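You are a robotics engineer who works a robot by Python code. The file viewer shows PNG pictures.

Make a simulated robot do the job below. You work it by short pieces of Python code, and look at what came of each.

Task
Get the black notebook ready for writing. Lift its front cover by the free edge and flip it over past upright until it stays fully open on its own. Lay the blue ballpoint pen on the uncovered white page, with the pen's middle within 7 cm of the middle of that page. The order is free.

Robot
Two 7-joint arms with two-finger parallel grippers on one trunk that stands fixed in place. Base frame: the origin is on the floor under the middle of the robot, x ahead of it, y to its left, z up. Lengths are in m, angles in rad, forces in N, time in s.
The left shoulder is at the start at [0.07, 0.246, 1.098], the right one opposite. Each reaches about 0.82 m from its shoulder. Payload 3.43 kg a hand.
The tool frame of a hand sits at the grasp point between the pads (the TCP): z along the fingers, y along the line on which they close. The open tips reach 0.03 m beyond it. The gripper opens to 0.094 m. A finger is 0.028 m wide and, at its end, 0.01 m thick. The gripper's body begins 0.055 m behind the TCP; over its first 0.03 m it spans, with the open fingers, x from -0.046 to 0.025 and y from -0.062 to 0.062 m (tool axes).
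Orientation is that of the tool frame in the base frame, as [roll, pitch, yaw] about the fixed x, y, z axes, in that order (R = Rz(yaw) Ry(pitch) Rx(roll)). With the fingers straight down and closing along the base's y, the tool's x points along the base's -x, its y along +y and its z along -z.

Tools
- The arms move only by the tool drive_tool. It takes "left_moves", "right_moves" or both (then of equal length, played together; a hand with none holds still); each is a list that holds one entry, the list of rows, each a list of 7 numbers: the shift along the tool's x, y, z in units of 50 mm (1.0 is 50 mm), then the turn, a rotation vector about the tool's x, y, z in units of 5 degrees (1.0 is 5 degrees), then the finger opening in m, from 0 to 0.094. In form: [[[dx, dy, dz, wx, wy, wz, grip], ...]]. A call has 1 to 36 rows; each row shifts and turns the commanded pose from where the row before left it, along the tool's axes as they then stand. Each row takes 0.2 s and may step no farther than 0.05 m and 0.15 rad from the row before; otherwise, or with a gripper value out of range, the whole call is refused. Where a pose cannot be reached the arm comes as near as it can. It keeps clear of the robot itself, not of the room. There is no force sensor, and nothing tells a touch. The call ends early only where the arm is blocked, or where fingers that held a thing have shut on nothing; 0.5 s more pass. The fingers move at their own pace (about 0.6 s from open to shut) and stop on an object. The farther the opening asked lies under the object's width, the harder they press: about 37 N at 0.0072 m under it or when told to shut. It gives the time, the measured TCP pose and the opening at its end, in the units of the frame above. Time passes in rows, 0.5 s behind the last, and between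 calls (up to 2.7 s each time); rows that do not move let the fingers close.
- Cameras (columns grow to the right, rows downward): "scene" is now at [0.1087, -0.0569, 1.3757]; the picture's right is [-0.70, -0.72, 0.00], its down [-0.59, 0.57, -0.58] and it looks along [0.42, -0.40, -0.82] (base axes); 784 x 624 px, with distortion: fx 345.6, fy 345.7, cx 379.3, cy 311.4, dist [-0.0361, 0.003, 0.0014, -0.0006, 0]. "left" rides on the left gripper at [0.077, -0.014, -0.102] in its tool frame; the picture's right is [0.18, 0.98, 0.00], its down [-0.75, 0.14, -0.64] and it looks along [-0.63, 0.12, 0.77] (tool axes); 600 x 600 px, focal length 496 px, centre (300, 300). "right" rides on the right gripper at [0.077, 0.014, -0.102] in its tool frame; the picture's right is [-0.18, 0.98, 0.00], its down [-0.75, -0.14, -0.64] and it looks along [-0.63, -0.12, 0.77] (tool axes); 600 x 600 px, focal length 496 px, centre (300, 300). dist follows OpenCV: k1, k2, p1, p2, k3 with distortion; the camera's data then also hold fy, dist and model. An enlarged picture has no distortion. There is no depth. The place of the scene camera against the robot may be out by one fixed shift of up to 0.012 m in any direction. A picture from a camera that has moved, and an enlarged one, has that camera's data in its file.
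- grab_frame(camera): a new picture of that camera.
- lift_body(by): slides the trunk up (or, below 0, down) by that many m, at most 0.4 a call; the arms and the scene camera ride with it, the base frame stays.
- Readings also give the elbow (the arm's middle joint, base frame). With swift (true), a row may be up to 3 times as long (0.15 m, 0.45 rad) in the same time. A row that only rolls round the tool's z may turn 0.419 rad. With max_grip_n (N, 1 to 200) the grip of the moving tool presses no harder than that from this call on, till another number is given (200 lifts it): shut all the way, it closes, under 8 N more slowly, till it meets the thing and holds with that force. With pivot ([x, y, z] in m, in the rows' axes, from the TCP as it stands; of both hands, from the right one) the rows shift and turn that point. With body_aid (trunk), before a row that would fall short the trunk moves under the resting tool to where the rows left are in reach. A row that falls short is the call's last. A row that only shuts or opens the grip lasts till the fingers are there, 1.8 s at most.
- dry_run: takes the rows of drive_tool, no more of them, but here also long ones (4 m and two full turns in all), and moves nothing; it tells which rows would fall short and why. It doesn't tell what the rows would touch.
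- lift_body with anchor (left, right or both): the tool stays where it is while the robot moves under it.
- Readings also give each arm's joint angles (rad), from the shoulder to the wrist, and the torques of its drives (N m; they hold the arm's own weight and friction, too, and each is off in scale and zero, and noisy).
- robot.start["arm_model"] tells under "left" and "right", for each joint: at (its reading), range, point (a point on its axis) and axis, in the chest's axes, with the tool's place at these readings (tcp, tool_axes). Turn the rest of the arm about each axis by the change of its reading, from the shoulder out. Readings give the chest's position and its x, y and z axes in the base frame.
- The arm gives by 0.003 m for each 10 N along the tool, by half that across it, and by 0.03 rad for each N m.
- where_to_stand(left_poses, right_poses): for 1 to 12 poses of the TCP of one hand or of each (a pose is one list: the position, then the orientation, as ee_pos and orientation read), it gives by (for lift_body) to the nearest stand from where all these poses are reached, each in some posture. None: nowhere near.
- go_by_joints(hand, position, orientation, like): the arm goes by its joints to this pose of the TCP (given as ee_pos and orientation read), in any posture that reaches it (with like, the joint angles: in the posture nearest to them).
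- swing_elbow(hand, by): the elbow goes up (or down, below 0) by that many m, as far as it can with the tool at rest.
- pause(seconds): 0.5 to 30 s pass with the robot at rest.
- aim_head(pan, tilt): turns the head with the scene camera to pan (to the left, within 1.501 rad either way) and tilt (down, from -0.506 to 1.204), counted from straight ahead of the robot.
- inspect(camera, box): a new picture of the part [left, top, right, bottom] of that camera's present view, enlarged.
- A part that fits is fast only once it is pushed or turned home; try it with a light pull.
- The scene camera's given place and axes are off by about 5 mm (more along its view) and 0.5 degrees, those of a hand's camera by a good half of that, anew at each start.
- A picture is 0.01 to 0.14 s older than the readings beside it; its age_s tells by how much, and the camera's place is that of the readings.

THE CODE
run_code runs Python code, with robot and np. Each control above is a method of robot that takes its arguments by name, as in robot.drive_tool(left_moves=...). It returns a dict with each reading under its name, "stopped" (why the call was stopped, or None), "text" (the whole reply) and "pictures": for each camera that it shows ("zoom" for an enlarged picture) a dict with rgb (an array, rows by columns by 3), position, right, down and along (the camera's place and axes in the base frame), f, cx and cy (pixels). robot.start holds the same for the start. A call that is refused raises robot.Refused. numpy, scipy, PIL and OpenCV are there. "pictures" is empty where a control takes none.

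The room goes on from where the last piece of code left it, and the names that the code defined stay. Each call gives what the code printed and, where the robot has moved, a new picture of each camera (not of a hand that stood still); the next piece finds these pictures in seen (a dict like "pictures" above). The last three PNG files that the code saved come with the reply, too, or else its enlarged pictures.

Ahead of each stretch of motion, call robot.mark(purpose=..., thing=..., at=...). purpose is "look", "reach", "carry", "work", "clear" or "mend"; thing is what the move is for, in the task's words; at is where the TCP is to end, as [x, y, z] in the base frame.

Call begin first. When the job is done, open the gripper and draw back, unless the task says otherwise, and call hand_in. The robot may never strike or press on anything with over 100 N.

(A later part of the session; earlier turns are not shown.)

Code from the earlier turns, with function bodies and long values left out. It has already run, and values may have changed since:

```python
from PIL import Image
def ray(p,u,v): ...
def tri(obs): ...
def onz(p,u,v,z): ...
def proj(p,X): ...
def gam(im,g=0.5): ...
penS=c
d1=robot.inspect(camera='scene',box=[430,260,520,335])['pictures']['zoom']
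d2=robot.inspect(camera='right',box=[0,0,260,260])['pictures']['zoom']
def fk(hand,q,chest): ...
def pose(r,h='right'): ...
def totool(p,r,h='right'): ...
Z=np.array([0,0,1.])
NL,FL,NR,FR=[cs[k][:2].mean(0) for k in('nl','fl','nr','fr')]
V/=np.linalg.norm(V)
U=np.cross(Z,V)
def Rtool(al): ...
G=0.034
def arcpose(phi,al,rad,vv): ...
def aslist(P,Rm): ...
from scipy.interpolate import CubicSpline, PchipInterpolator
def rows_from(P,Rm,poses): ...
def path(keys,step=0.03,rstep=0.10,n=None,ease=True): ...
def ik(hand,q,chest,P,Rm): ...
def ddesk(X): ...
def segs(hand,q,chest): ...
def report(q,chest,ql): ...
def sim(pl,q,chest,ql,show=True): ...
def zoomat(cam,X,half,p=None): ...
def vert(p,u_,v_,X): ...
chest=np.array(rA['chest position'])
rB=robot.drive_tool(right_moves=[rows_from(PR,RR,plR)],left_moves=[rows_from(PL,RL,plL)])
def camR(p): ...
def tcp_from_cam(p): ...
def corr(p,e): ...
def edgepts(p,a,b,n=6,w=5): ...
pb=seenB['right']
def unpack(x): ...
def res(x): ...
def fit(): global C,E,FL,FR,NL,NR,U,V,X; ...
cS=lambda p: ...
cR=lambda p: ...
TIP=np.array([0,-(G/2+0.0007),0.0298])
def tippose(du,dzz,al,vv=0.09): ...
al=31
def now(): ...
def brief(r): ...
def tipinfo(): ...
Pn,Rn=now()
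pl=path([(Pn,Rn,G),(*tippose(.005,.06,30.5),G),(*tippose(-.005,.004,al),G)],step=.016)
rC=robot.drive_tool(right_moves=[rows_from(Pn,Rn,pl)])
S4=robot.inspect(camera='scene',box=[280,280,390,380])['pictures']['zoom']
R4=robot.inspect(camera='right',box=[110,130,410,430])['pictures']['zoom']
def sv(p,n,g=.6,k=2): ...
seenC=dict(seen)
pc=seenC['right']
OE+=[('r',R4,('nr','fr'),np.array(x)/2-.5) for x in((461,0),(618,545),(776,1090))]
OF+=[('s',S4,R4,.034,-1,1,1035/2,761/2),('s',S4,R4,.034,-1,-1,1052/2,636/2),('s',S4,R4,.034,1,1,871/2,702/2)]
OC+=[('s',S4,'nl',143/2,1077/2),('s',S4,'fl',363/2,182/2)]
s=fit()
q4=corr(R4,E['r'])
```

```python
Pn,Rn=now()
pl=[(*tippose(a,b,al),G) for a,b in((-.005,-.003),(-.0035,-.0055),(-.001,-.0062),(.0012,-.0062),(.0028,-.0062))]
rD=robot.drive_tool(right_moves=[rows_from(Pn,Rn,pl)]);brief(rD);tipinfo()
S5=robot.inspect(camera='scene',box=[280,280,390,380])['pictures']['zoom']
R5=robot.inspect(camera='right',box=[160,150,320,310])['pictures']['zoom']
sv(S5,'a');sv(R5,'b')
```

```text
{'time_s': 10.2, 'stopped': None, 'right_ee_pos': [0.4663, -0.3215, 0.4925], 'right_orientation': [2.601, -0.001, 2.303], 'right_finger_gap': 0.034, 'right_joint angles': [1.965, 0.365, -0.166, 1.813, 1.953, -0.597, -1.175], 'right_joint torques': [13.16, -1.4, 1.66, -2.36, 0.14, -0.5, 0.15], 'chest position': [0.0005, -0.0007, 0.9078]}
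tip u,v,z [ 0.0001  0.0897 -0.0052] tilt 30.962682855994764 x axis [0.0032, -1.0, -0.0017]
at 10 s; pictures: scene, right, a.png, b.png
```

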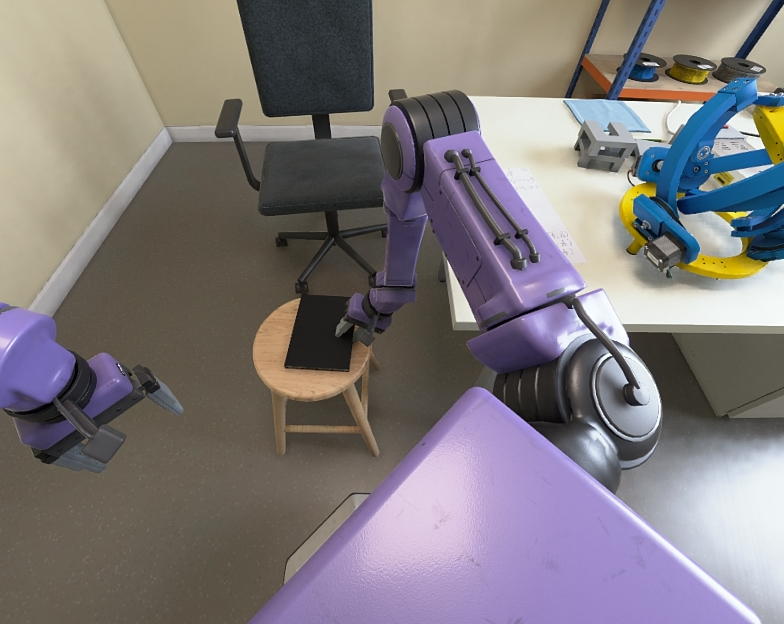

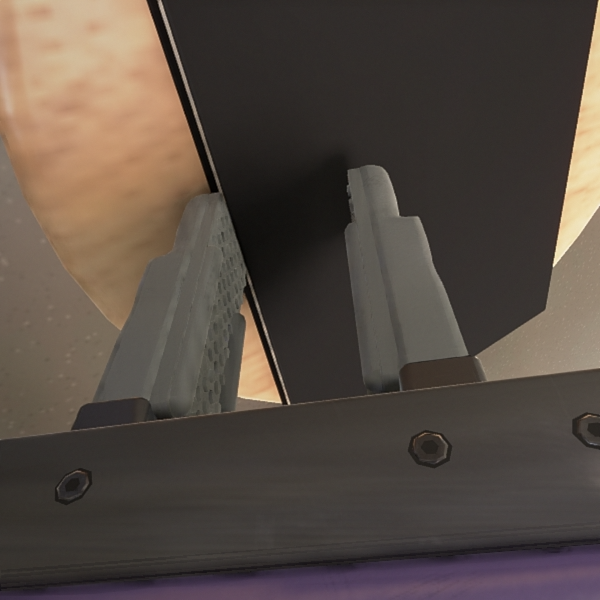

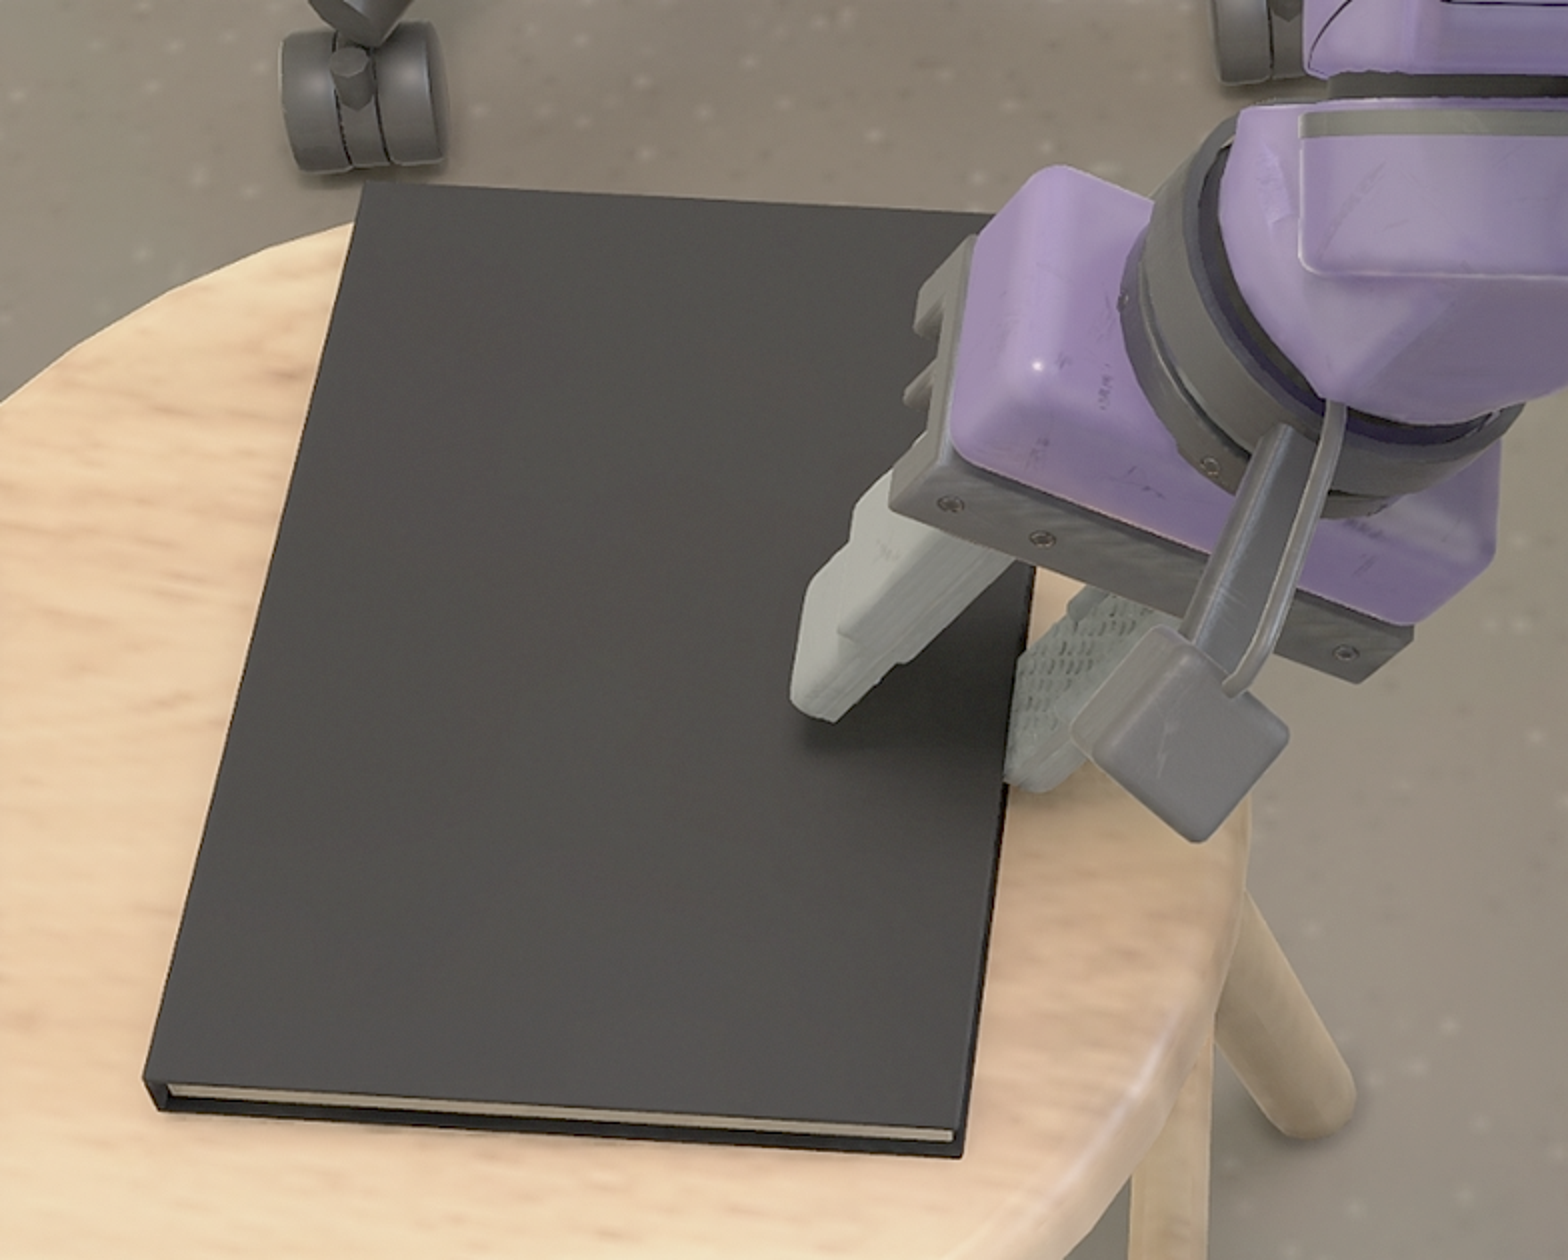

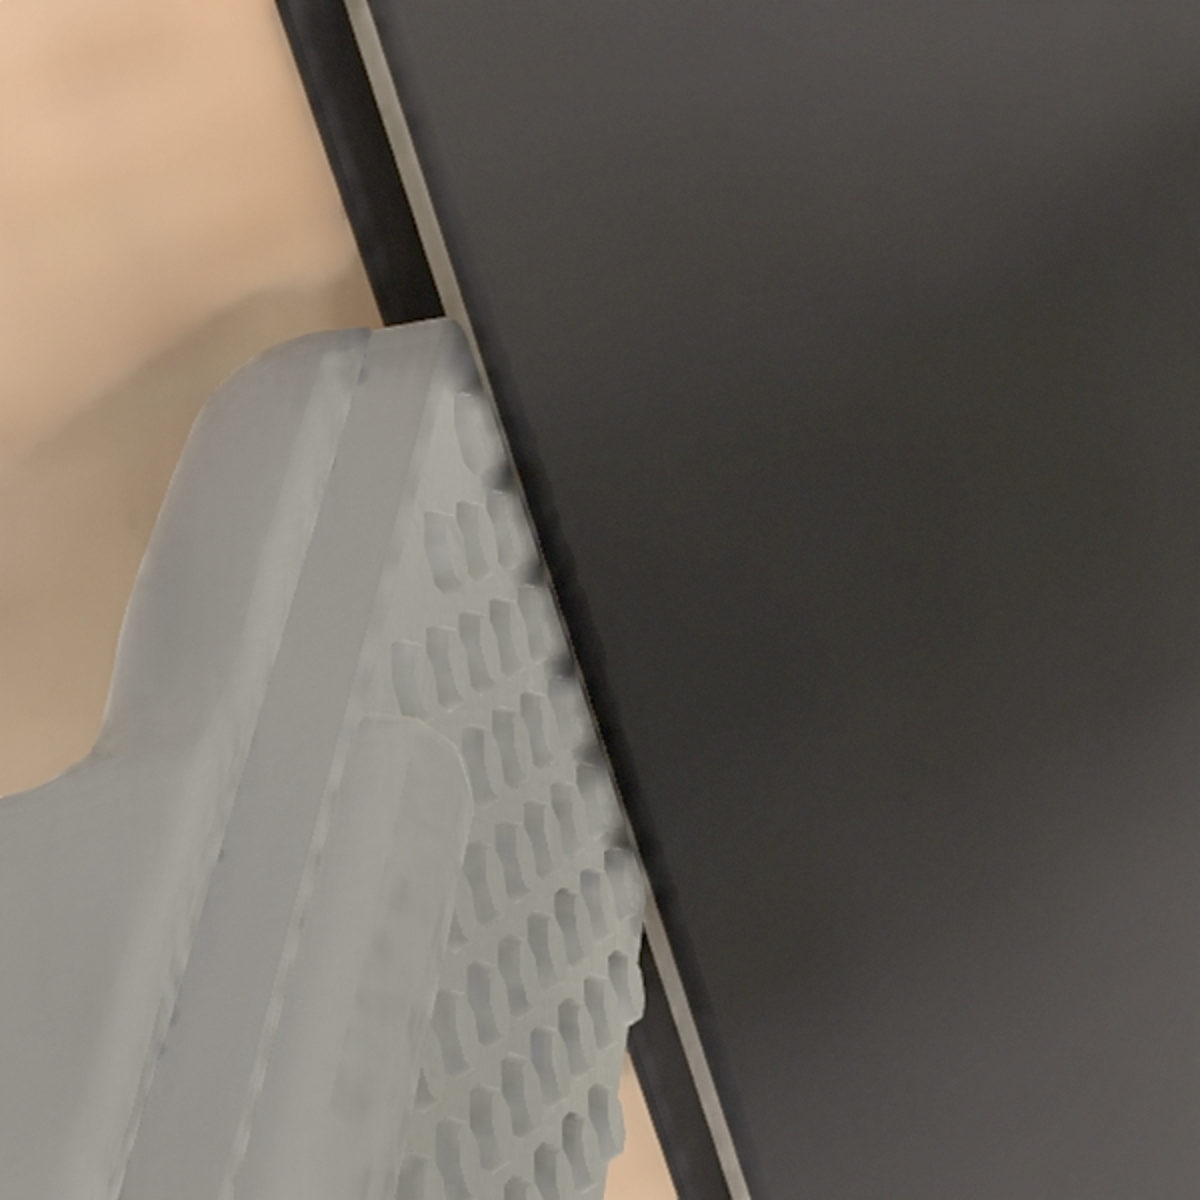

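```python
Pn,Rn=tippose(.0003,-.0052,al)
HU,HZ=.148,-.004
def arct(phi,rad):
    f=np.radians(phi);return HU-rad*np.cos(f),HZ+rad*np.sin(f)
pts=[(.0015,-.0054),(.0026,-.0052),arct(.6,.1450),arct(2,.1447),arct(4,.1444),arct(6.5,.1441),arct(9.5,.1438),arct(12.5,.1435),arct(15,.1433)]
pl=[(*tippose(a,b,al),G) for a,b in pts]
robot.mark(purpose='work',thing='front cover of the black notebook',at=[float(x) for x in tippose(*arct(130,.13),12)[0]])
rE=robot.drive_tool(right_moves=[rows_from(Pn,Rn,pl)]);brief(rE);tipinfo();print(pts[-1])
S6=robot.inspect(camera='scene',box=[280,280,390,380])['pictures']['zoom']
R6=robot.inspect(camera='right',box=[160,150,320,310])['pictures']['zoom']
sv(S6,'a');sv(R6,'b')
```

```text
{'time_s': 12.6, 'stopped': None, 'right_ee_pos': [0.474, -0.3151, 0.5296], 'right_orientation': [2.6, 0.0, 2.308], 'right_finger_gap': 0.034, 'right_joint angles': [2.087, 0.339, -0.185, 1.881, 1.874, -0.564, -1.091], 'right_joint torques': [13.56, -0.8, 0.94, -2.08, 0.08, -0.46, 0.08], 'chest position': [0.0006, -0.0007, 0.9078]}
tip u,v,z [0.0119 0.0895 0.0313] tilt 30.92474625732128 x axis [0.0036, -1.0, -0.002]
(np.float64(0.009582829092776496), np.float64(0.03308876916319123))
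at 13 s; pictures: scene, right, a.png, b.png
```

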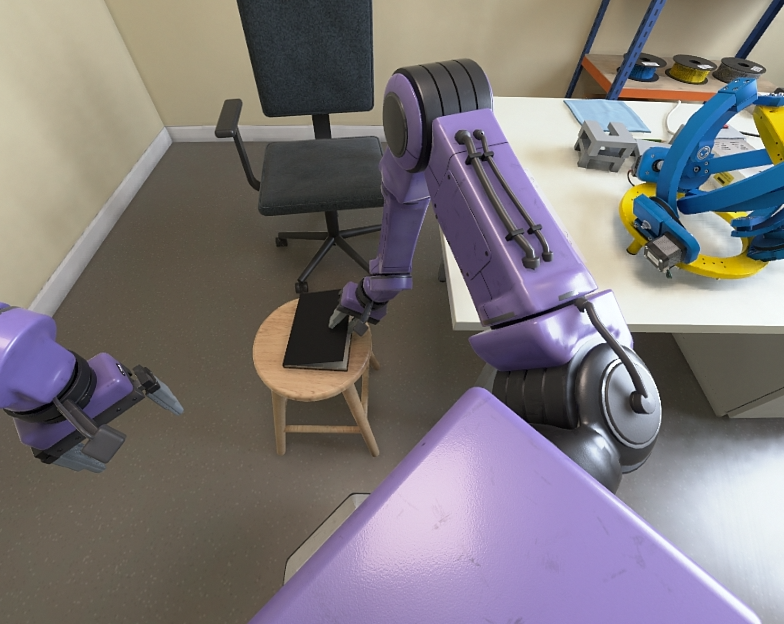

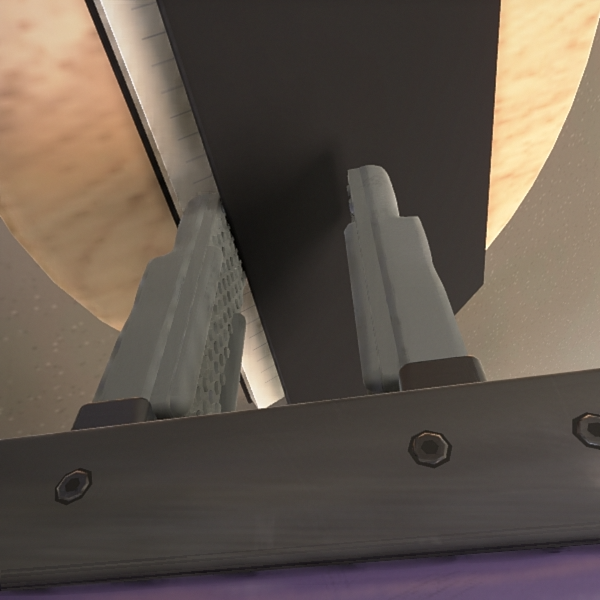

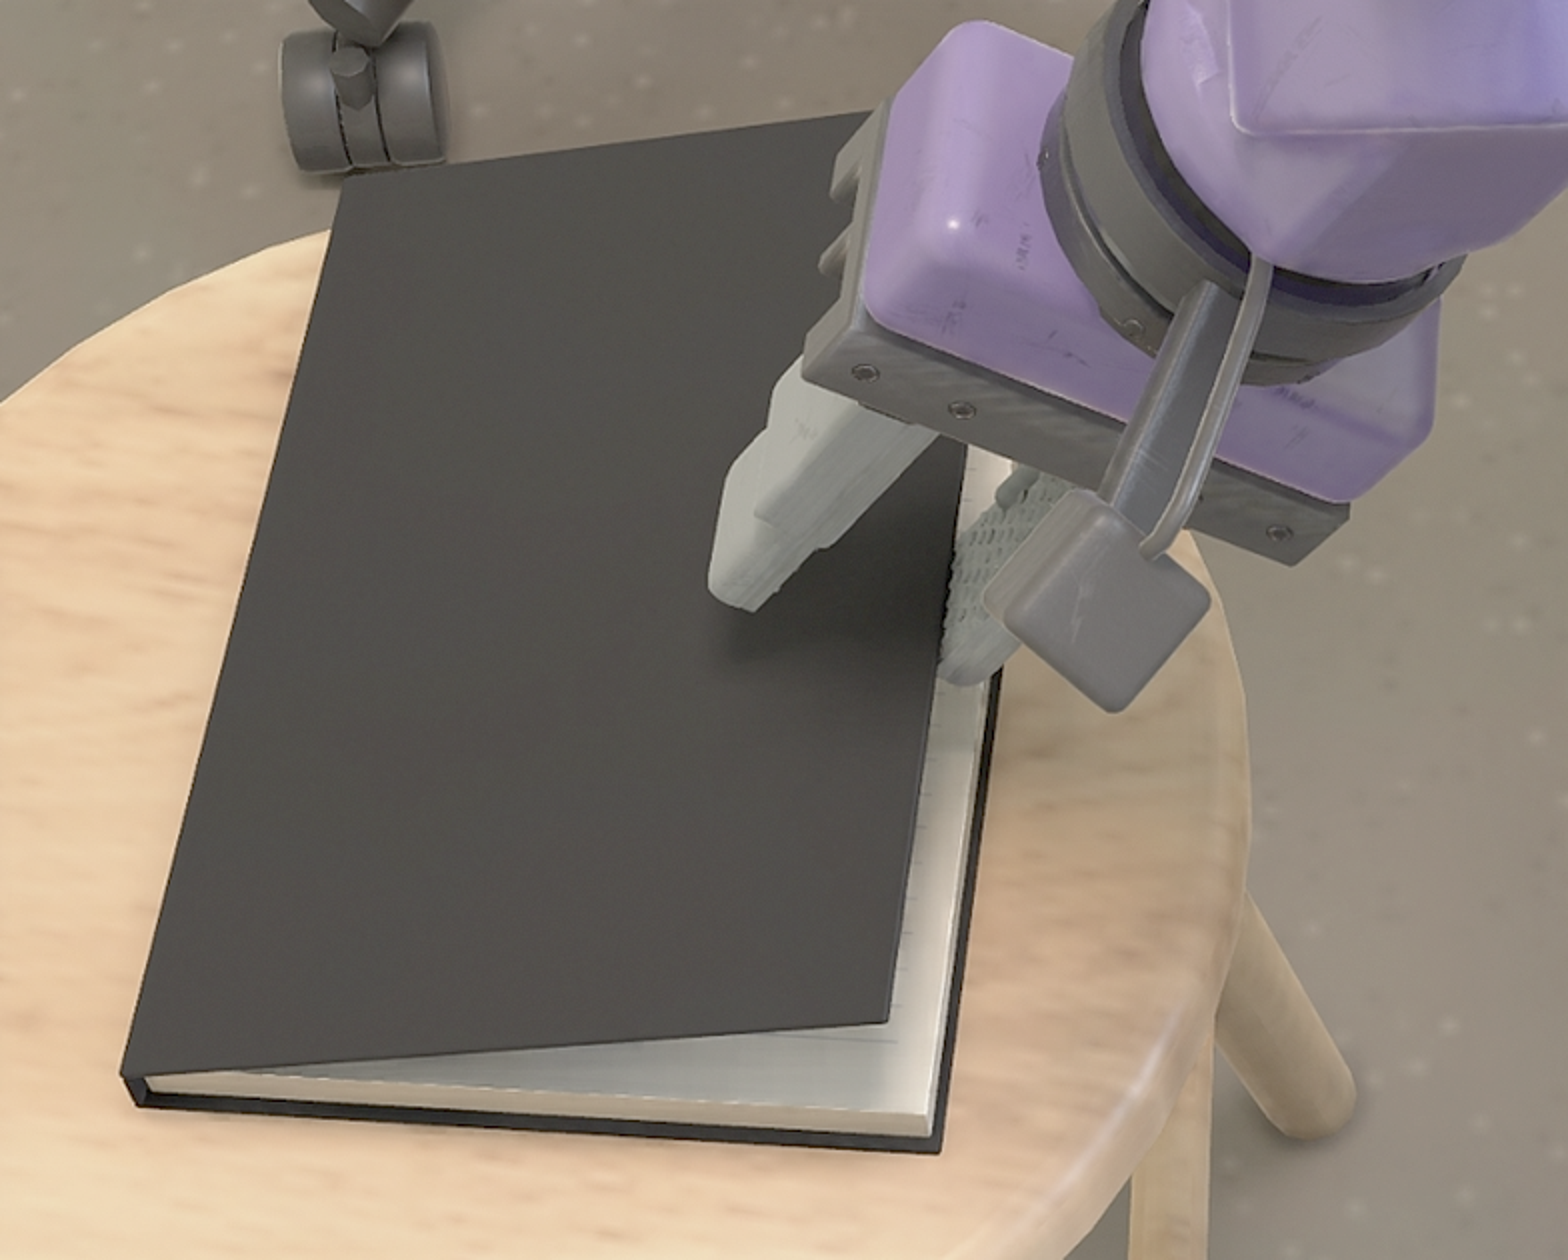

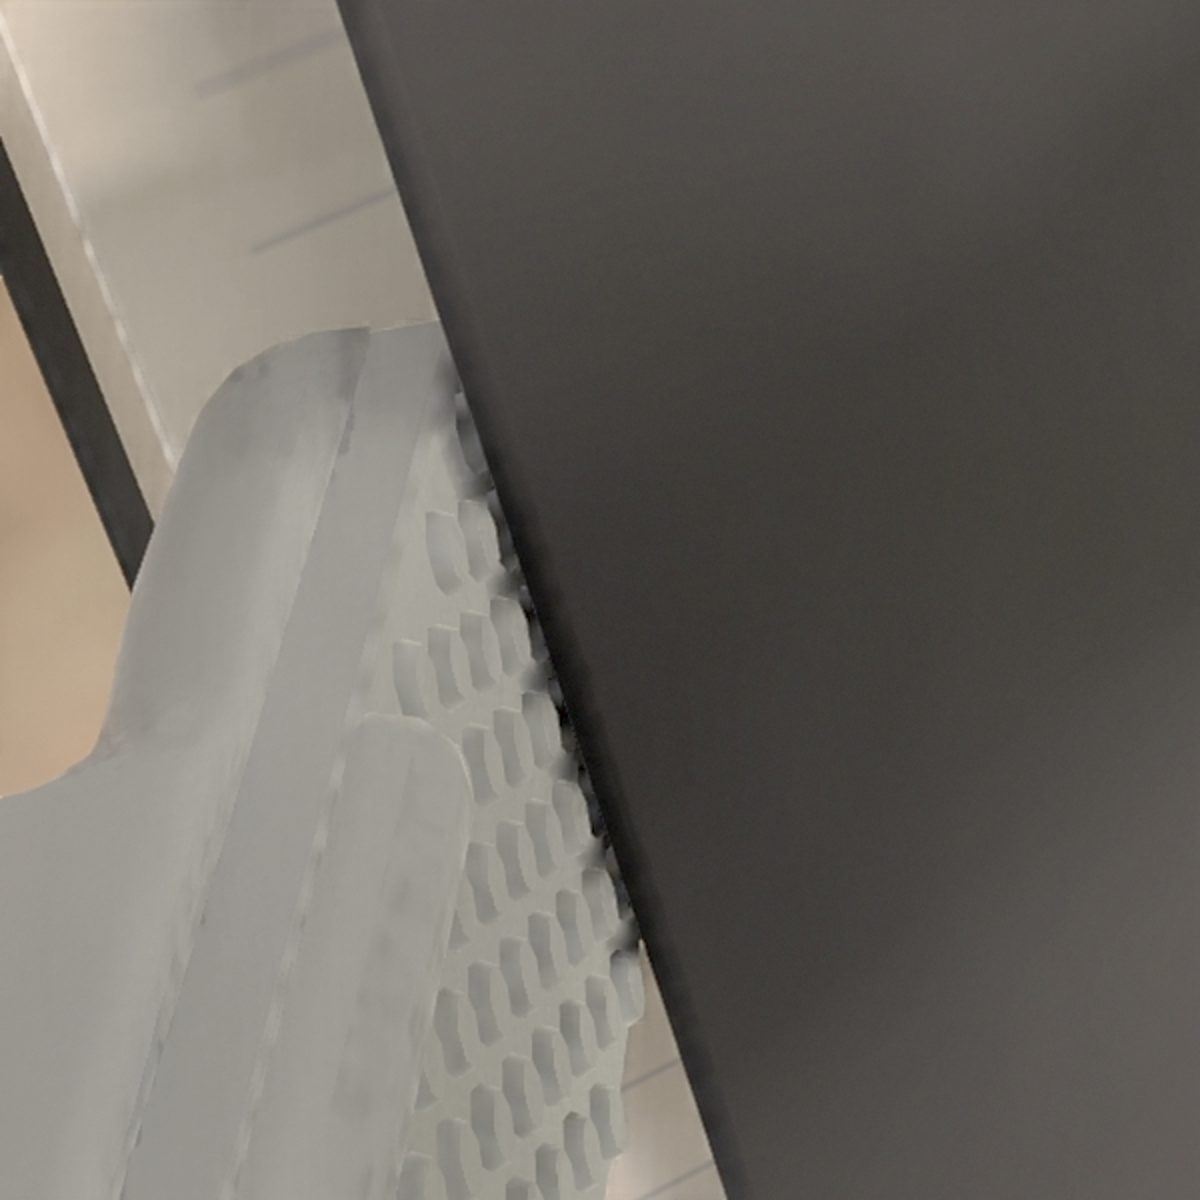

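```python
HU,HZ=.152,-.001
Pn,Rn=tippose(.011,.0318,31)
def from2(phi2,r2,a):
    u_,z_=arct(phi2,r2);g=G+.0014;u_-=g*np.cos(np.radians(a));z_-=g*np.sin(np.radians(a))
    return np.degrees(np.arctan2(z_-HZ,HU-u_)),np.hypot(z_-HZ,HU-u_),a
K=np.array([(13.1,.1448,31),(22,.1442,32),(32,.1432,34),(45,.139,34),(58,.132,29),(75,.123,19),from2(106,.130,11),from2(120,.134,8),from2(135,.139,7),from2(146,.145,7)])
print(K)
fK=PchipInterpolator(K[:,0],K[:,1:])
phis=[15,18,22,27,32.5,38.5,45,52,59,66,73,80,87,93,99,105,111,117,123,129,134,K[-1,0]]
pl=[(*tippose(*arct(p,fK(p)[0]),fK(p)[1]),G) for p in phis]
for k in(from2(148,.152,7),from2(148,.160,7)):pl.append((*tippose(*arct(k[0],k[1]),k[2]),G))
print(sim(pl,rE['right_joint angles'],chest,rE['left_joint angles']))
rows=rows_from(Pn,Rn,pl)
print(robot.dry_run(right_moves=[rows])['text'])
```

```text
[[ 13.1      0.1448  31.    ]
 [ 22.       0.1442  32.    ]
 [ 32.       0.1432  34.    ]
 [ 45.       0.139   34.    ]
 [ 58.       0.132   29.    ]
 [ 75.       0.123   19.    ]
 [ 90.525    0.1182  11.    ]
 [106.0387   0.1156   8.    ]
 [123.9017   0.1132   7.    ]
 [137.9377   0.1146   7.    ]]
[ 0.474 -0.315  0.534] [ 2.1   0.34 -0.19  1.89  1.86 -0.57 -1.08] el [ 0.32 -0.35  1.02] 0.0 desk [0.233, 0.092, 0.095, 0.166] L [0.409, 0.437, 0.444, 0.392]
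[ 0.476 -0.313  0.541] [ 2.12  0.33 -0.19  1.9   1.85 -0.57 -1.07] el [ 0.32 -0.35  1.03] 0.0 desk [0.235, 0.093, 0.096, 0.164] L [0.41, 0.437, 0.441, 0.388]
[ 0.478 -0.311  0.551] [ 2.15  0.33 -0.2   1.92  1.84 -0.57 -1.05] el [ 0.31 -0.35  1.03] 0.0 desk [0.238, 0.095, 0.098, 0.163] L [0.411, 0.437, 0.436, 0.384]
[ 0.482 -0.308  0.562] [ 2.19  0.33 -0.2   1.93  1.83 -0.58 -1.03] el [ 0.31 -0.35  1.04] 0.0 desk [0.24, 0.097, 0.099, 0.162] L [0.412, 0.439, 0.43, 0.378]
[ 0.487 -0.303  0.574] [ 2.22  0.32 -0.2   1.94  1.81 -0.58 -1.  ] el [ 0.31 -0.34  1.05] 0.0 desk [0.243, 0.102, 0.104, 0.164] L [0.412, 0.438, 0.422, 0.371]
[ 0.495 -0.297  0.585] [ 2.25  0.3  -0.19  1.95  1.78 -0.56 -0.95] el [ 0.3  -0.34  1.06] 0.0 desk [0.246, 0.113, 0.114, 0.171] L [0.412, 0.431, 0.413, 0.362]
[ 0.504 -0.288  0.595] [ 2.27  0.27 -0.18  1.94  1.75 -0.55 -0.88] el [ 0.3  -0.33  1.06] 0.0 desk [0.248, 0.127, 0.127, 0.181] L [0.41, 0.423, 0.404, 0.351]
[ 0.516 -0.277  0.603] [ 2.28  0.21 -0.16  1.91  1.67 -0.53 -0.75] el [ 0.3  -0.31  1.07] 0.0 desk [0.25, 0.15, 0.15, 0.199] L [0.404, 0.404, 0.393, 0.336]
[ 0.529 -0.265  0.609] [ 2.27  0.1  -0.16  1.87  1.55 -0.52 -0.53] el [ 0.31 -0.28  1.07] 0.0 desk [0.252, 0.18, 0.18, 0.222] L [0.39, 0.375, 0.381, 0.32]
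[ 0.542 -0.253  0.613] [ 2.25 -0.02 -0.18  1.8   1.43 -0.56 -0.27] el [ 0.31 -0.25  1.07] 0.0 desk [0.253, 0.211, 0.211, 0.246] L [0.356, 0.342, 0.37, 0.305]
[ 0.556 -0.241  0.615] [ 2.22 -0.15 -0.22  1.72  1.33 -0.63 -0.02] el [ 0.32 -0.21  1.06] 0.0 desk [0.254, 0.243, 0.243, 0.272] L [0.32, 0.307, 0.359, 0.291]
[ 0.569 -0.229  0.615] [ 2.18 -0.25 -0.26  1.63  1.25 -0.71  0.2 ] el [ 0.32 -0.18  1.05] 0.0 desk [0.255, 0.274, 0.274, 0.296] L [0.291, 0.278, 0.35, 0.279]
[ 0.582 -0.218  0.614] [ 2.12 -0.33 -0.31  1.52  1.19 -0.79  0.39] el [ 0.32 -0.16  1.03] 0.0 desk [0.254, 0.301, 0.303, 0.32] L [0.268, 0.255, 0.342, 0.27]
[ 0.592 -0.209  0.612] [ 2.08 -0.36 -0.34  1.45  1.16 -0.85  0.5 ] el [ 0.32 -0.15  1.02] 0.0 desk [0.254, 0.317, 0.322, 0.337] L [0.256, 0.243, 0.337, 0.265]
[ 0.601 -0.2    0.61 ] [ 2.04 -0.38 -0.36  1.37  1.13 -0.89  0.58] el [ 0.33 -0.15  1.01] 0.0 desk [0.253, 0.328, 0.339, 0.352] L [0.247, 0.234, 0.333, 0.261]
[ 0.61  -0.192  0.606] [ 2.   -0.39 -0.38  1.3   1.11 -0.93  0.66] el [ 0.33 -0.15  1.  ] 0.0 desk [0.251, 0.334, 0.353, 0.366] L [0.242, 0.229, 0.331, 0.259]
[ 0.619 -0.184  0.601] [ 1.95 -0.39 -0.4   1.23  1.1  -0.95  0.71] el [ 0.33 -0.15  0.98] 0.0 desk [0.249, 0.331, 0.366, 0.378] L [0.238, 0.225, 0.329, 0.258]
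[ 0.627 -0.177  0.595] [ 1.91 -0.4  -0.41  1.16  1.08 -0.98  0.77] el [ 0.34 -0.15  0.97] 0.0 desk [0.246, 0.325, 0.377, 0.389] L [0.235, 0.223, 0.328, 0.257]
[ 0.634 -0.17   0.589] [ 1.86 -0.39 -0.43  1.09  1.07 -1.    0.82] el [ 0.34 -0.15  0.96] 0.0 desk [0.243, 0.318, 0.387, 0.4] L [0.234, 0.222, 0.327, 0.258]
[ 0.641 -0.164  0.582] [ 1.82 -0.39 -0.44  1.01  1.06 -1.01  0.86] el [ 0.34 -0.15  0.95] 0.0 desk [0.24, 0.309, 0.396, 0.41] L [0.235, 0.222, 0.326, 0.26]
[ 0.647 -0.159  0.576] [ 1.78 -0.38 -0.45  0.95  1.05 -1.03  0.9 ] el [ 0.34 -0.15  0.94] 0.0 desk [0.236, 0.301, 0.403, 0.418] L [0.236, 0.222, 0.326, 0.262]
[ 0.652 -0.155  0.571] [ 1.74 -0.37 -0.46  0.9   1.04 -1.04  0.93] el [ 0.35 -0.15  0.93] 0.0 desk [0.233, 0.294, 0.409, 0.424] L [0.238, 0.223, 0.326, 0.263]
[ 0.658 -0.149  0.57 ] [ 1.71 -0.36 -0.47  0.83  1.03 -1.07  0.97] el [ 0.35 -0.16  0.92] 0.0 desk [0.23, 0.287, 0.417, 0.433] L [0.238, 0.223, 0.326, 0.264]
[ 0.663 -0.144  0.574] [ 1.7  -0.36 -0.48  0.78  1.03 -1.1   1.01] el [ 0.35 -0.16  0.92] 0.0 desk [0.228, 0.284, 0.424, 0.44] L [0.238, 0.223, 0.326, 0.263]
(np.float64(0.092), np.float64(0.222), np.float64(9.277781116614539e-05))
every row is in reach
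at 13 s; pictures: scene
```

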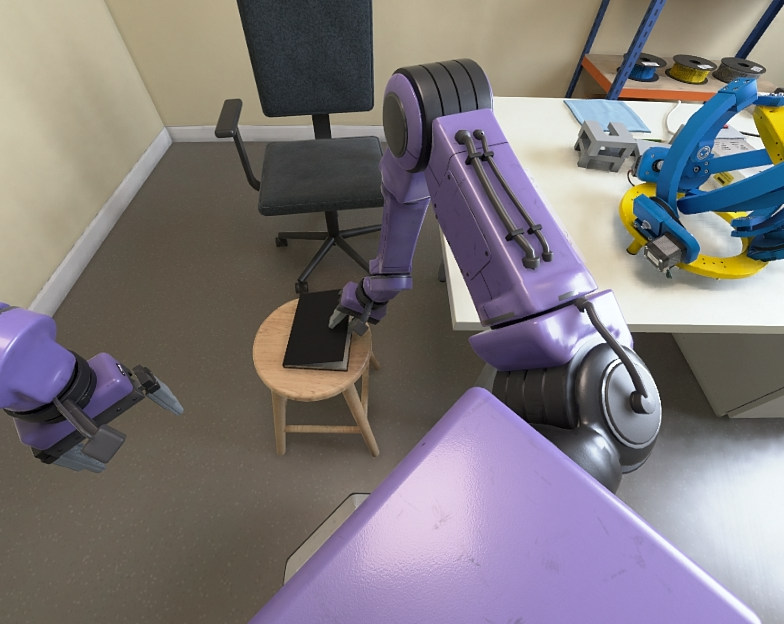

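```python
rF=robot.drive_tool(right_moves=[rows[:11]]);brief(rF);tipinfo();print(arct(73,fK(73)[0]))
S7=robot.inspect(camera='scene',box=[260,260,390,380])['pictures']['zoom']
sv(S7,'a',k=1)
```

```text
{'time_s': 15.5, 'stopped': None, 'right_ee_pos': [0.5567, -0.2383, 0.6147], 'right_orientation': [2.793, -0.001, 2.307], 'right_finger_gap': 0.034, 'right_joint angles': [2.218, -0.161, -0.22, 1.714, 1.328, -0.628, -0.01], 'right_joint torques': [14.77, 0.49, -1.69, -5.08, 0.1, -0.14, 0.15], 'chest position': [0.0005, -0.0006, 0.9086]}
tip u,v,z [0.1187 0.0882 0.1177] tilt 19.960716934586976 x axis [-0.0009, -1.0, -0.0014]
(np.float64(0.11579333184255215), np.float64(0.1174266753493746))
at 15 s; pictures: scene, right, a.png
```

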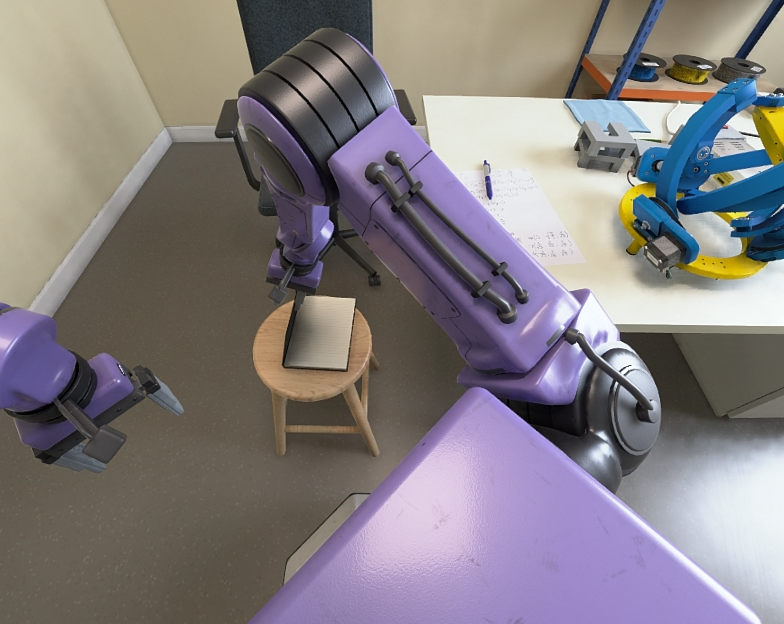

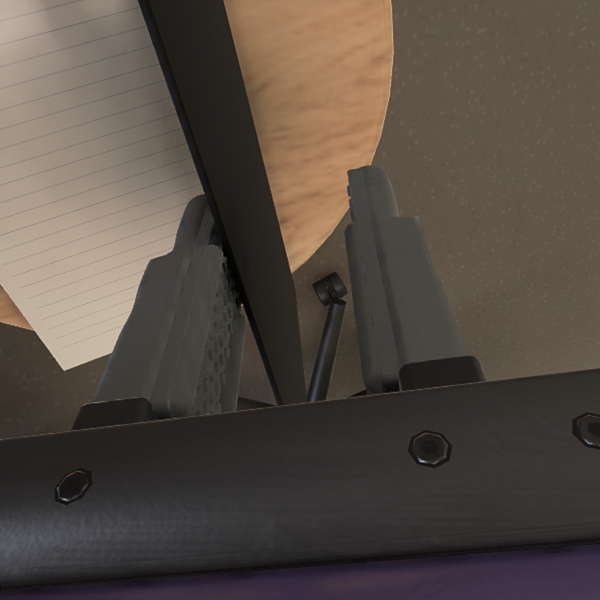

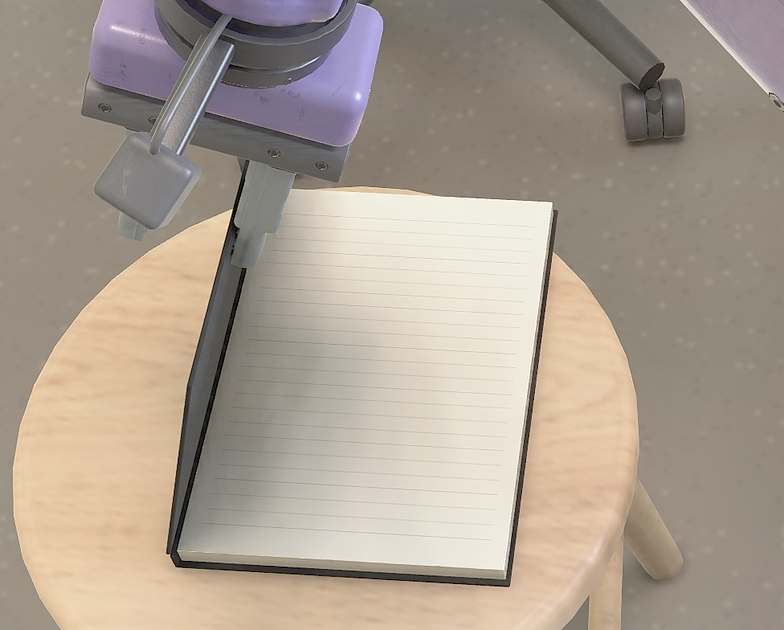

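```python
penS2=robot.inspect(camera='scene',box=[440,140,550,230])['pictures']['zoom']
rG=robot.drive_tool(right_moves=[rows[11:]]);brief(rG);tipinfo()
S8=robot.inspect(camera='scene',box=[195,260,395,410])['pictures']['zoom']
sv(S8,'a',g=.8,k=1);sv(penS2,'b',g=1,k=2)
```

```text
{'time_s': 18.6, 'stopped': None, 'right_ee_pos': [0.6637, -0.1423, 0.574], 'right_orientation': [3.019, -0.005, 2.309], 'right_finger_gap': 0.034, 'right_joint angles': [1.735, -0.255, -0.22, 0.773, 0.698, -1.047, 1.093], 'right_joint torques': [18.56, 0.7, -0.7, -7.49, 0.11, -0.02, 0.17], 'chest position': [0.0006, -0.0006, 0.9076]}
tip u,v,z [0.2548 0.0892 0.08  ] tilt 6.998551448744857 x axis [-0.0011, -1.0, 0.003]
at 19 s; pictures: scene, right, a.png, b.png
```

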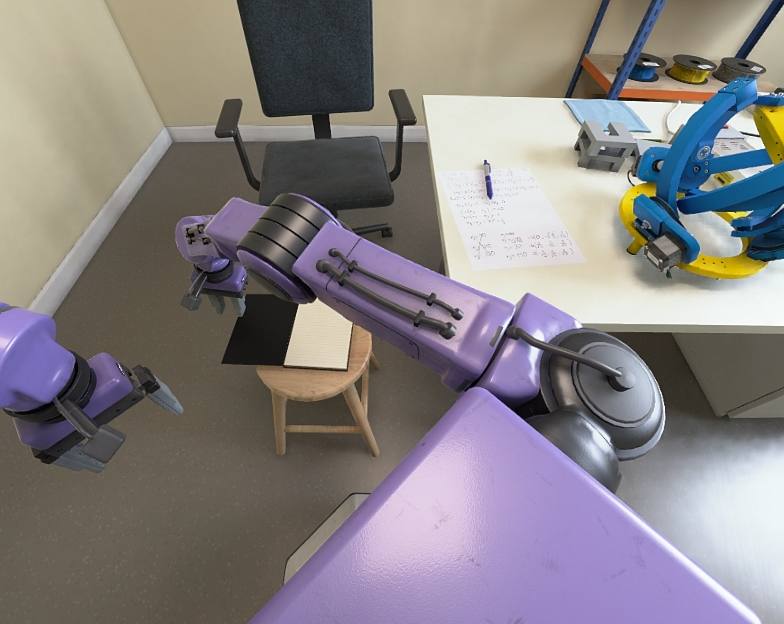

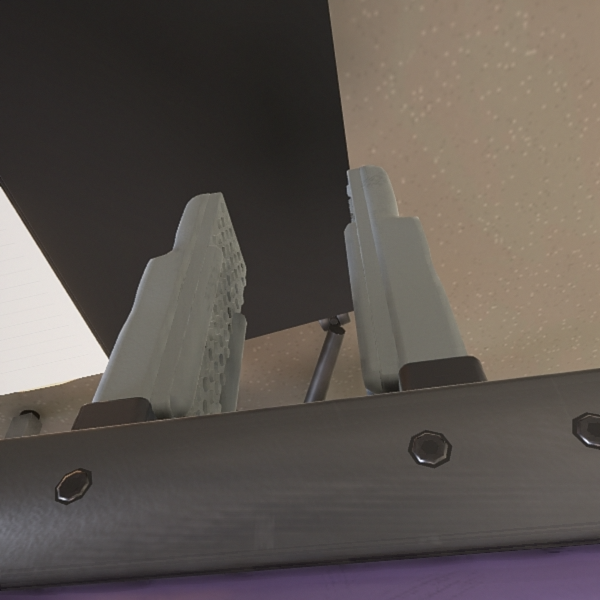

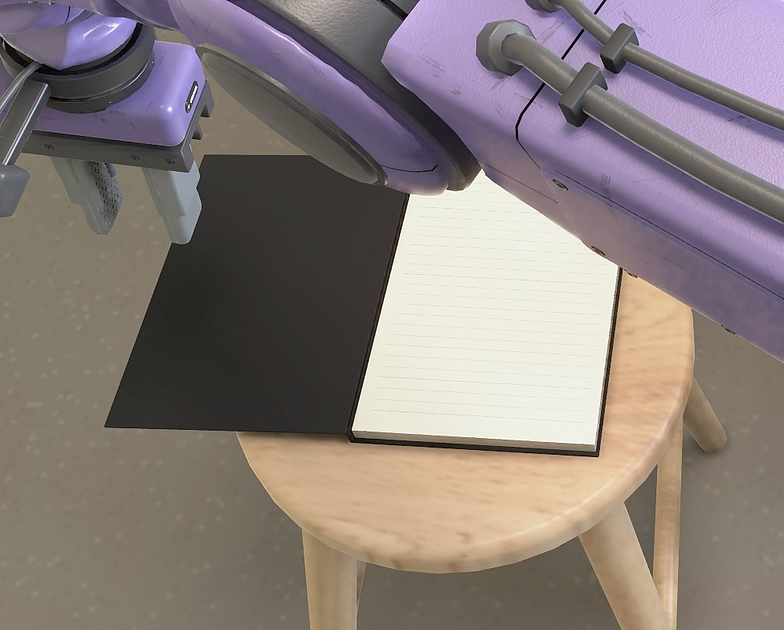

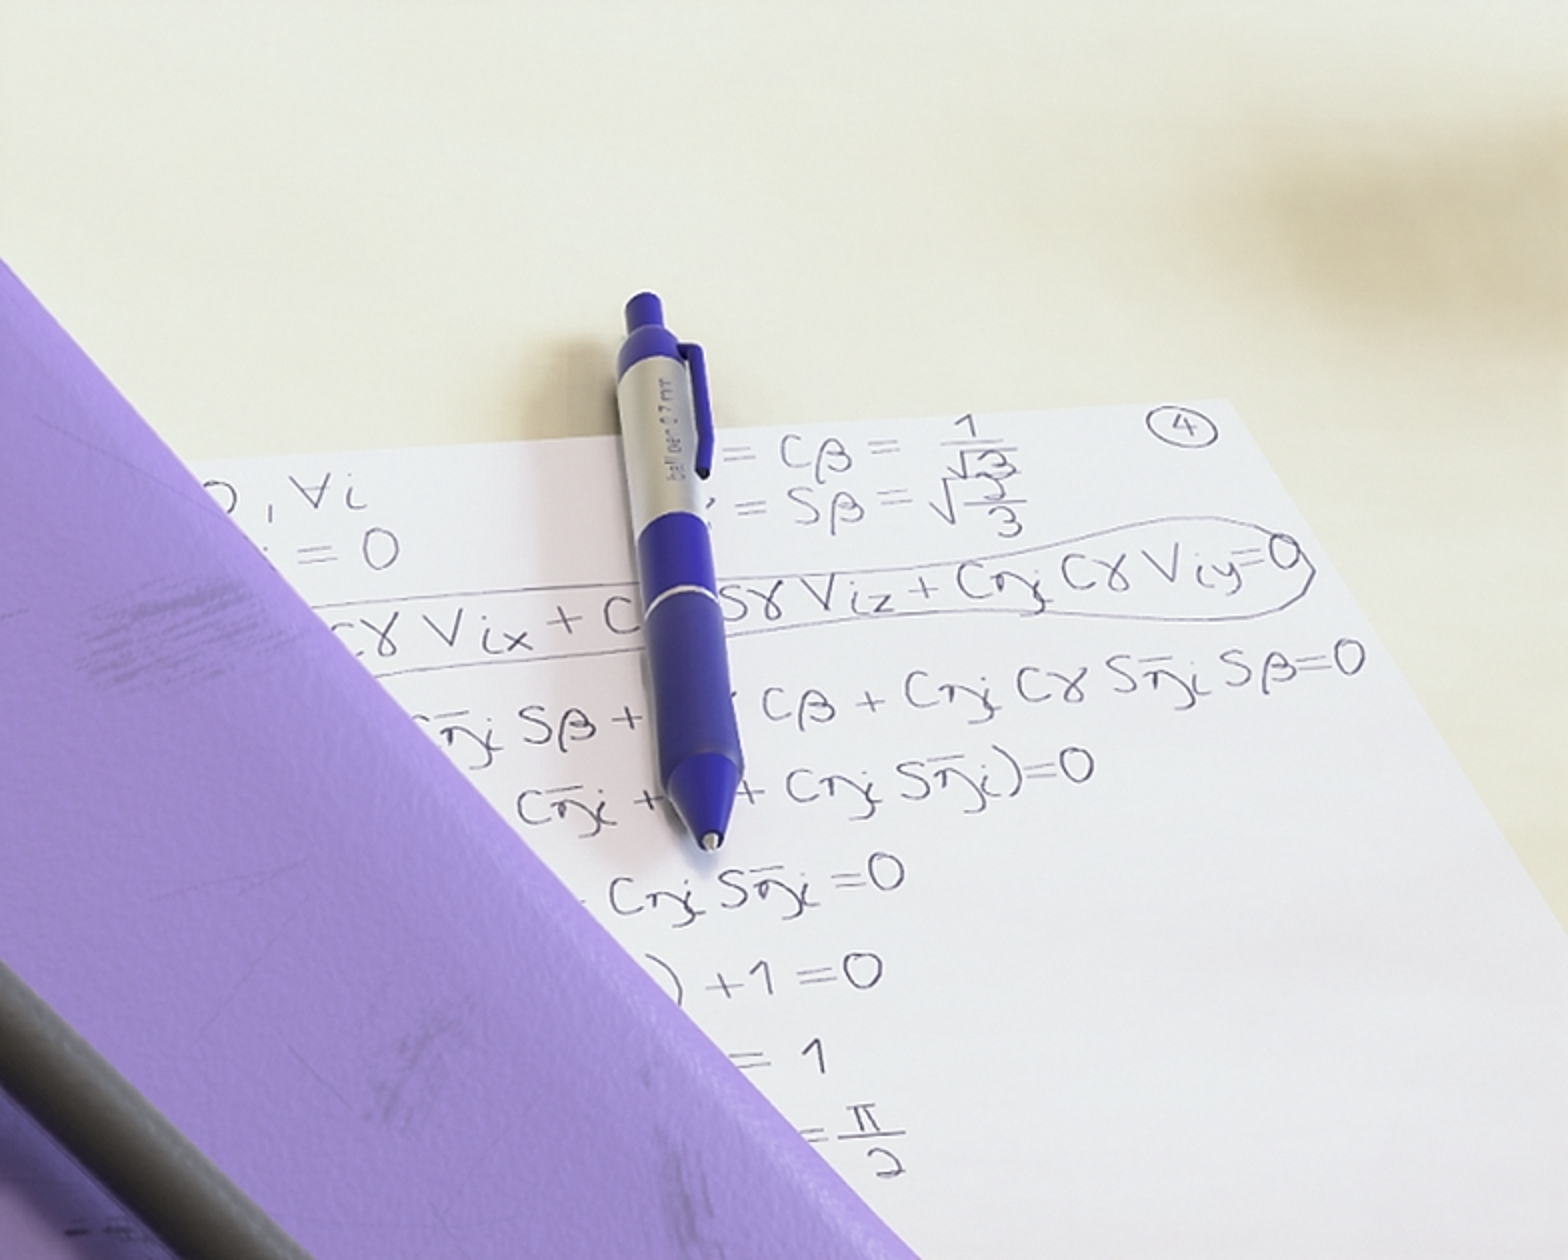

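```python
for a_,b_ in(((265,378),(246,72)),((213,313),(255,165)),((103,83),(229,416))):print(tri([(cS(d1),*a_),(cR(d2),*b_)]))
print('4',tri([(cS(penS),553,214),(cS(penS2),1182/2,427/2)]))
print('tip',tri([(cS(penS),362,409),(cS(penS2),711/2,850/2)]),'btn',tri([(cS(penS),348,162),(cS(penS2),642/2,303/2)]))
ZD=0.740
pt=onz(cS(penS2),711/2,850/2,ZD+.0065);pe=onz(cS(penS2),642/2,303/2,ZD+.0065);print(pt,pe,np.linalg.norm(pt-pe))
print('width',np.linalg.norm(onz(cS(penS2),640/2,560/2,ZD+.0065)-onz(cS(penS2),715/2,560/2,ZD+.0065)))
pm=(pt+pe)/2;pd=(pe-pt)/np.linalg.norm(pe-pt);print(pm,pd)
pgc=[onz(cS(S7),*uv,.461) for uv in((181,551),(506,570),(552,202))];print(pgc);PG=(pgc[0]+pgc[2])/2;print('page',PG)
print('cover corner',(onz(cS(S8),105,427,.461)-NR)@np.array([U,V]).T,(onz(cS(S8),204,155,.461)-NR)@np.array([U,V]).T)
sc=cS(seen['scene']);print('chair',onz(sc,392,203,.48),onz(sc,407,124,.68),'model',onz(sc,622,205,.76),onz(sc,580,165,.74))
def Rdown(xd):
    return np.array([xd,np.cross(-Z,xd),-Z]).T
Rp=Rdown(-pd)
Pn,Rn=now()
hover=np.array([pm[0],pm[1],ZD+.03+.045])
pl=path([(Pn,Rn,G),(np.array([.60,-.27,.715]),Rtool(3),G),(np.array([.51,-.47,.825]),Rp,.04),(hover+np.array([.015,.04,.012]),Rp,.04),(hover,Rp,.04)],step=.036)
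print(sim(pl,rG['right_joint angles'],chest,rG['left_joint angles']))
rows=rows_from(Pn,Rn,pl);print(max(np.linalg.norm(r[:3]) for r in rows),robot.dry_run(right_moves=[rows])['text'])
```

```text
(array([ 0.3122, -0.5176,  0.7416]), [0.0002, 0.0002])
(array([ 0.3368, -0.5267,  0.7395]), [0.0002, 0.0002])
(array([ 0.4129, -0.5711,  0.7396]), [0.0002, 0.0002])
4 (array([ 0.3843, -0.7911,  0.7382]), [0.0001, 0.0001])
tip (array([ 0.3699, -0.6338,  0.7439]), [0.0001, 0.0001]) btn (array([ 0.4633, -0.7482,  0.7442]), [0.0003, 0.0003])
[ 0.3685 -0.6303  0.7465] [ 0.4616 -0.7443  0.7465] 0.14723963039094534
width 0.011833955416060884
[ 0.415  -0.6873  0.7465] [ 0.6325 -0.7746  0.    ]
[array([ 0.5176, -0.1581,  0.461 ]), array([ 0.411, -0.254,  0.461]), array([ 0.5477, -0.4046,  0.461 ])]
page [ 0.5326 -0.2814  0.461 ]
cover corner [ 0.2966 -0.0041] [0.2968 0.2017]
chair [ 0.7418 -0.74    0.48  ] [ 0.7913 -0.8453  0.68  ] model [ 0.1713 -0.7916  0.76  ] [ 0.3046 -0.9022  0.74  ]
[ 0.658 -0.153  0.591] [ 1.81 -0.25 -0.21  0.86  0.7  -1.04  1.06] el [ 0.35 -0.18  0.95] 0.0 desk [0.232, 0.291, 0.417, 0.43] L [0.262, 0.246, 0.331, 0.262]
[ 0.651 -0.167  0.61 ] [ 1.89 -0.25 -0.2   0.97  0.71 -1.03  1.02] el [ 0.35 -0.18  0.97] 0.0 desk [0.239, 0.306, 0.406, 0.415] L [0.266, 0.251, 0.336, 0.263]
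[ 0.642 -0.185  0.631] [ 1.98 -0.23 -0.2   1.07  0.71 -1.03  0.98] el [ 0.34 -0.19  0.99] 0.0 desk [0.245, 0.321, 0.391, 0.398] L [0.274, 0.258, 0.343, 0.267]
[ 0.632 -0.205  0.654] [ 2.07 -0.21 -0.2   1.16  0.71 -1.04  0.94] el [ 0.33 -0.19  1.02] 0.0 desk [0.25, 0.335, 0.373, 0.378] L [0.287, 0.27, 0.352, 0.276]
[ 0.621 -0.228  0.678] [ 2.15 -0.19 -0.21  1.25  0.7  -1.05  0.91] el [ 0.33 -0.2   1.04] 0.0 desk [0.253, 0.347, 0.352, 0.357] L [0.302, 0.285, 0.364, 0.289]
[ 0.608 -0.253  0.701] [ 2.23 -0.16 -0.23  1.32  0.69 -1.08  0.87] el [ 0.31 -0.21  1.06] 0.0 desk [0.255, 0.346, 0.328, 0.335] L [0.32, 0.303, 0.379, 0.305]
[ 0.595 -0.282  0.724] [ 2.3  -0.12 -0.25  1.38  0.68 -1.11  0.84] el [ 0.3  -0.22  1.08] 0.0 desk [0.255, 0.339, 0.3, 0.313] L [0.34, 0.325, 0.397, 0.325]
[ 0.58  -0.313  0.748] [ 2.37 -0.09 -0.29  1.44  0.67 -1.14  0.81] el [ 0.29 -0.23  1.1 ] 0.0 desk [0.255, 0.329, 0.269, 0.292] L [0.361, 0.349, 0.419, 0.349]
[ 0.565 -0.346  0.773] [ 2.44 -0.04 -0.34  1.47  0.65 -1.19  0.78] el [ 0.28 -0.24  1.11] 0.0 desk [0.255, 0.32, 0.237, 0.273] L [0.383, 0.375, 0.445, 0.376]
[ 0.549 -0.382  0.796] [ 2.5   0.   -0.39  1.48  0.63 -1.24  0.75] el [ 0.27 -0.26  1.12] 0.0 desk [0.255, 0.314, 0.206, 0.257] L [0.4, 0.4, 0.474, 0.406]
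[ 0.533 -0.418  0.814] [ 2.54  0.05 -0.45  1.48  0.61 -1.29  0.72] el [ 0.26 -0.27  1.13] 0.0 desk [0.255, 0.309, 0.178, 0.243] L [0.408, 0.423, 0.505, 0.438]
[ 0.517 -0.454  0.824] [ 2.56  0.1  -0.5   1.47  0.59 -1.32  0.68] el [ 0.25 -0.29  1.13] 0.0 desk [0.255, 0.301, 0.15, 0.228] L [0.414, 0.442, 0.537, 0.471]
[ 0.501 -0.49   0.825] [ 2.57  0.16 -0.55  1.46  0.56 -1.33  0.63] el [ 0.24 -0.31  1.13] 0.0 desk [0.255, 0.29, 0.123, 0.211] L [0.418, 0.459, 0.569, 0.505]
[ 0.484 -0.525  0.826] [ 2.58  0.22 -0.6   1.43  0.54 -1.34  0.57] el [ 0.24 -0.33  1.13] 0.0 desk [0.255, 0.282, 0.101, 0.198] L [0.42, 0.476, 0.603, 0.539]
[ 0.468 -0.56   0.826] [ 2.59  0.29 -0.65  1.39  0.52 -1.35  0.52] el [ 0.23 -0.35  1.13] 0.0 desk [0.255, 0.278, 0.089, 0.191] L [0.421, 0.493, 0.635, 0.574]
[ 0.453 -0.592  0.827] [ 2.59  0.36 -0.69  1.34  0.5  -1.38  0.48] el [ 0.23 -0.37  1.12] 0.0 desk [0.255, 0.278, 0.088, 0.19] L [0.421, 0.509, 0.667, 0.606]
[ 0.441 -0.622  0.827] [ 2.58  0.42 -0.72  1.27  0.5  -1.41  0.44] el [ 0.22 -0.38  1.11] 0.0 desk [0.254, 0.278, 0.088, 0.19] L [0.421, 0.523, 0.696, 0.636]
[ 0.43  -0.648  0.827] [ 2.57  0.48 -0.74  1.2   0.49 -1.44  0.42] el [ 0.22 -0.4   1.1 ] 0.0 desk [0.253, 0.278, 0.088, 0.19] L [0.421, 0.535, 0.721, 0.662]
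[ 0.421 -0.67   0.822] [ 2.55  0.54 -0.75  1.13  0.49 -1.47  0.4 ] el [ 0.22 -0.41  1.09] 0.0 desk [0.252, 0.273, 0.083, 0.185] L [0.421, 0.545, 0.743, 0.685]
[ 0.415 -0.687  0.815] [ 2.53  0.59 -0.75  1.07  0.49 -1.48  0.38] el [ 0.22 -0.43  1.08] 0.0 desk [0.25, 0.266, 0.076, 0.178] L [0.421, 0.553, 0.761, 0.703]
(np.float64(0.076), np.float64(0.246), np.float64(2.1913789796686898e-05))
0.8964837863753262 every row is in reach
at 19 s; pictures: scene
```

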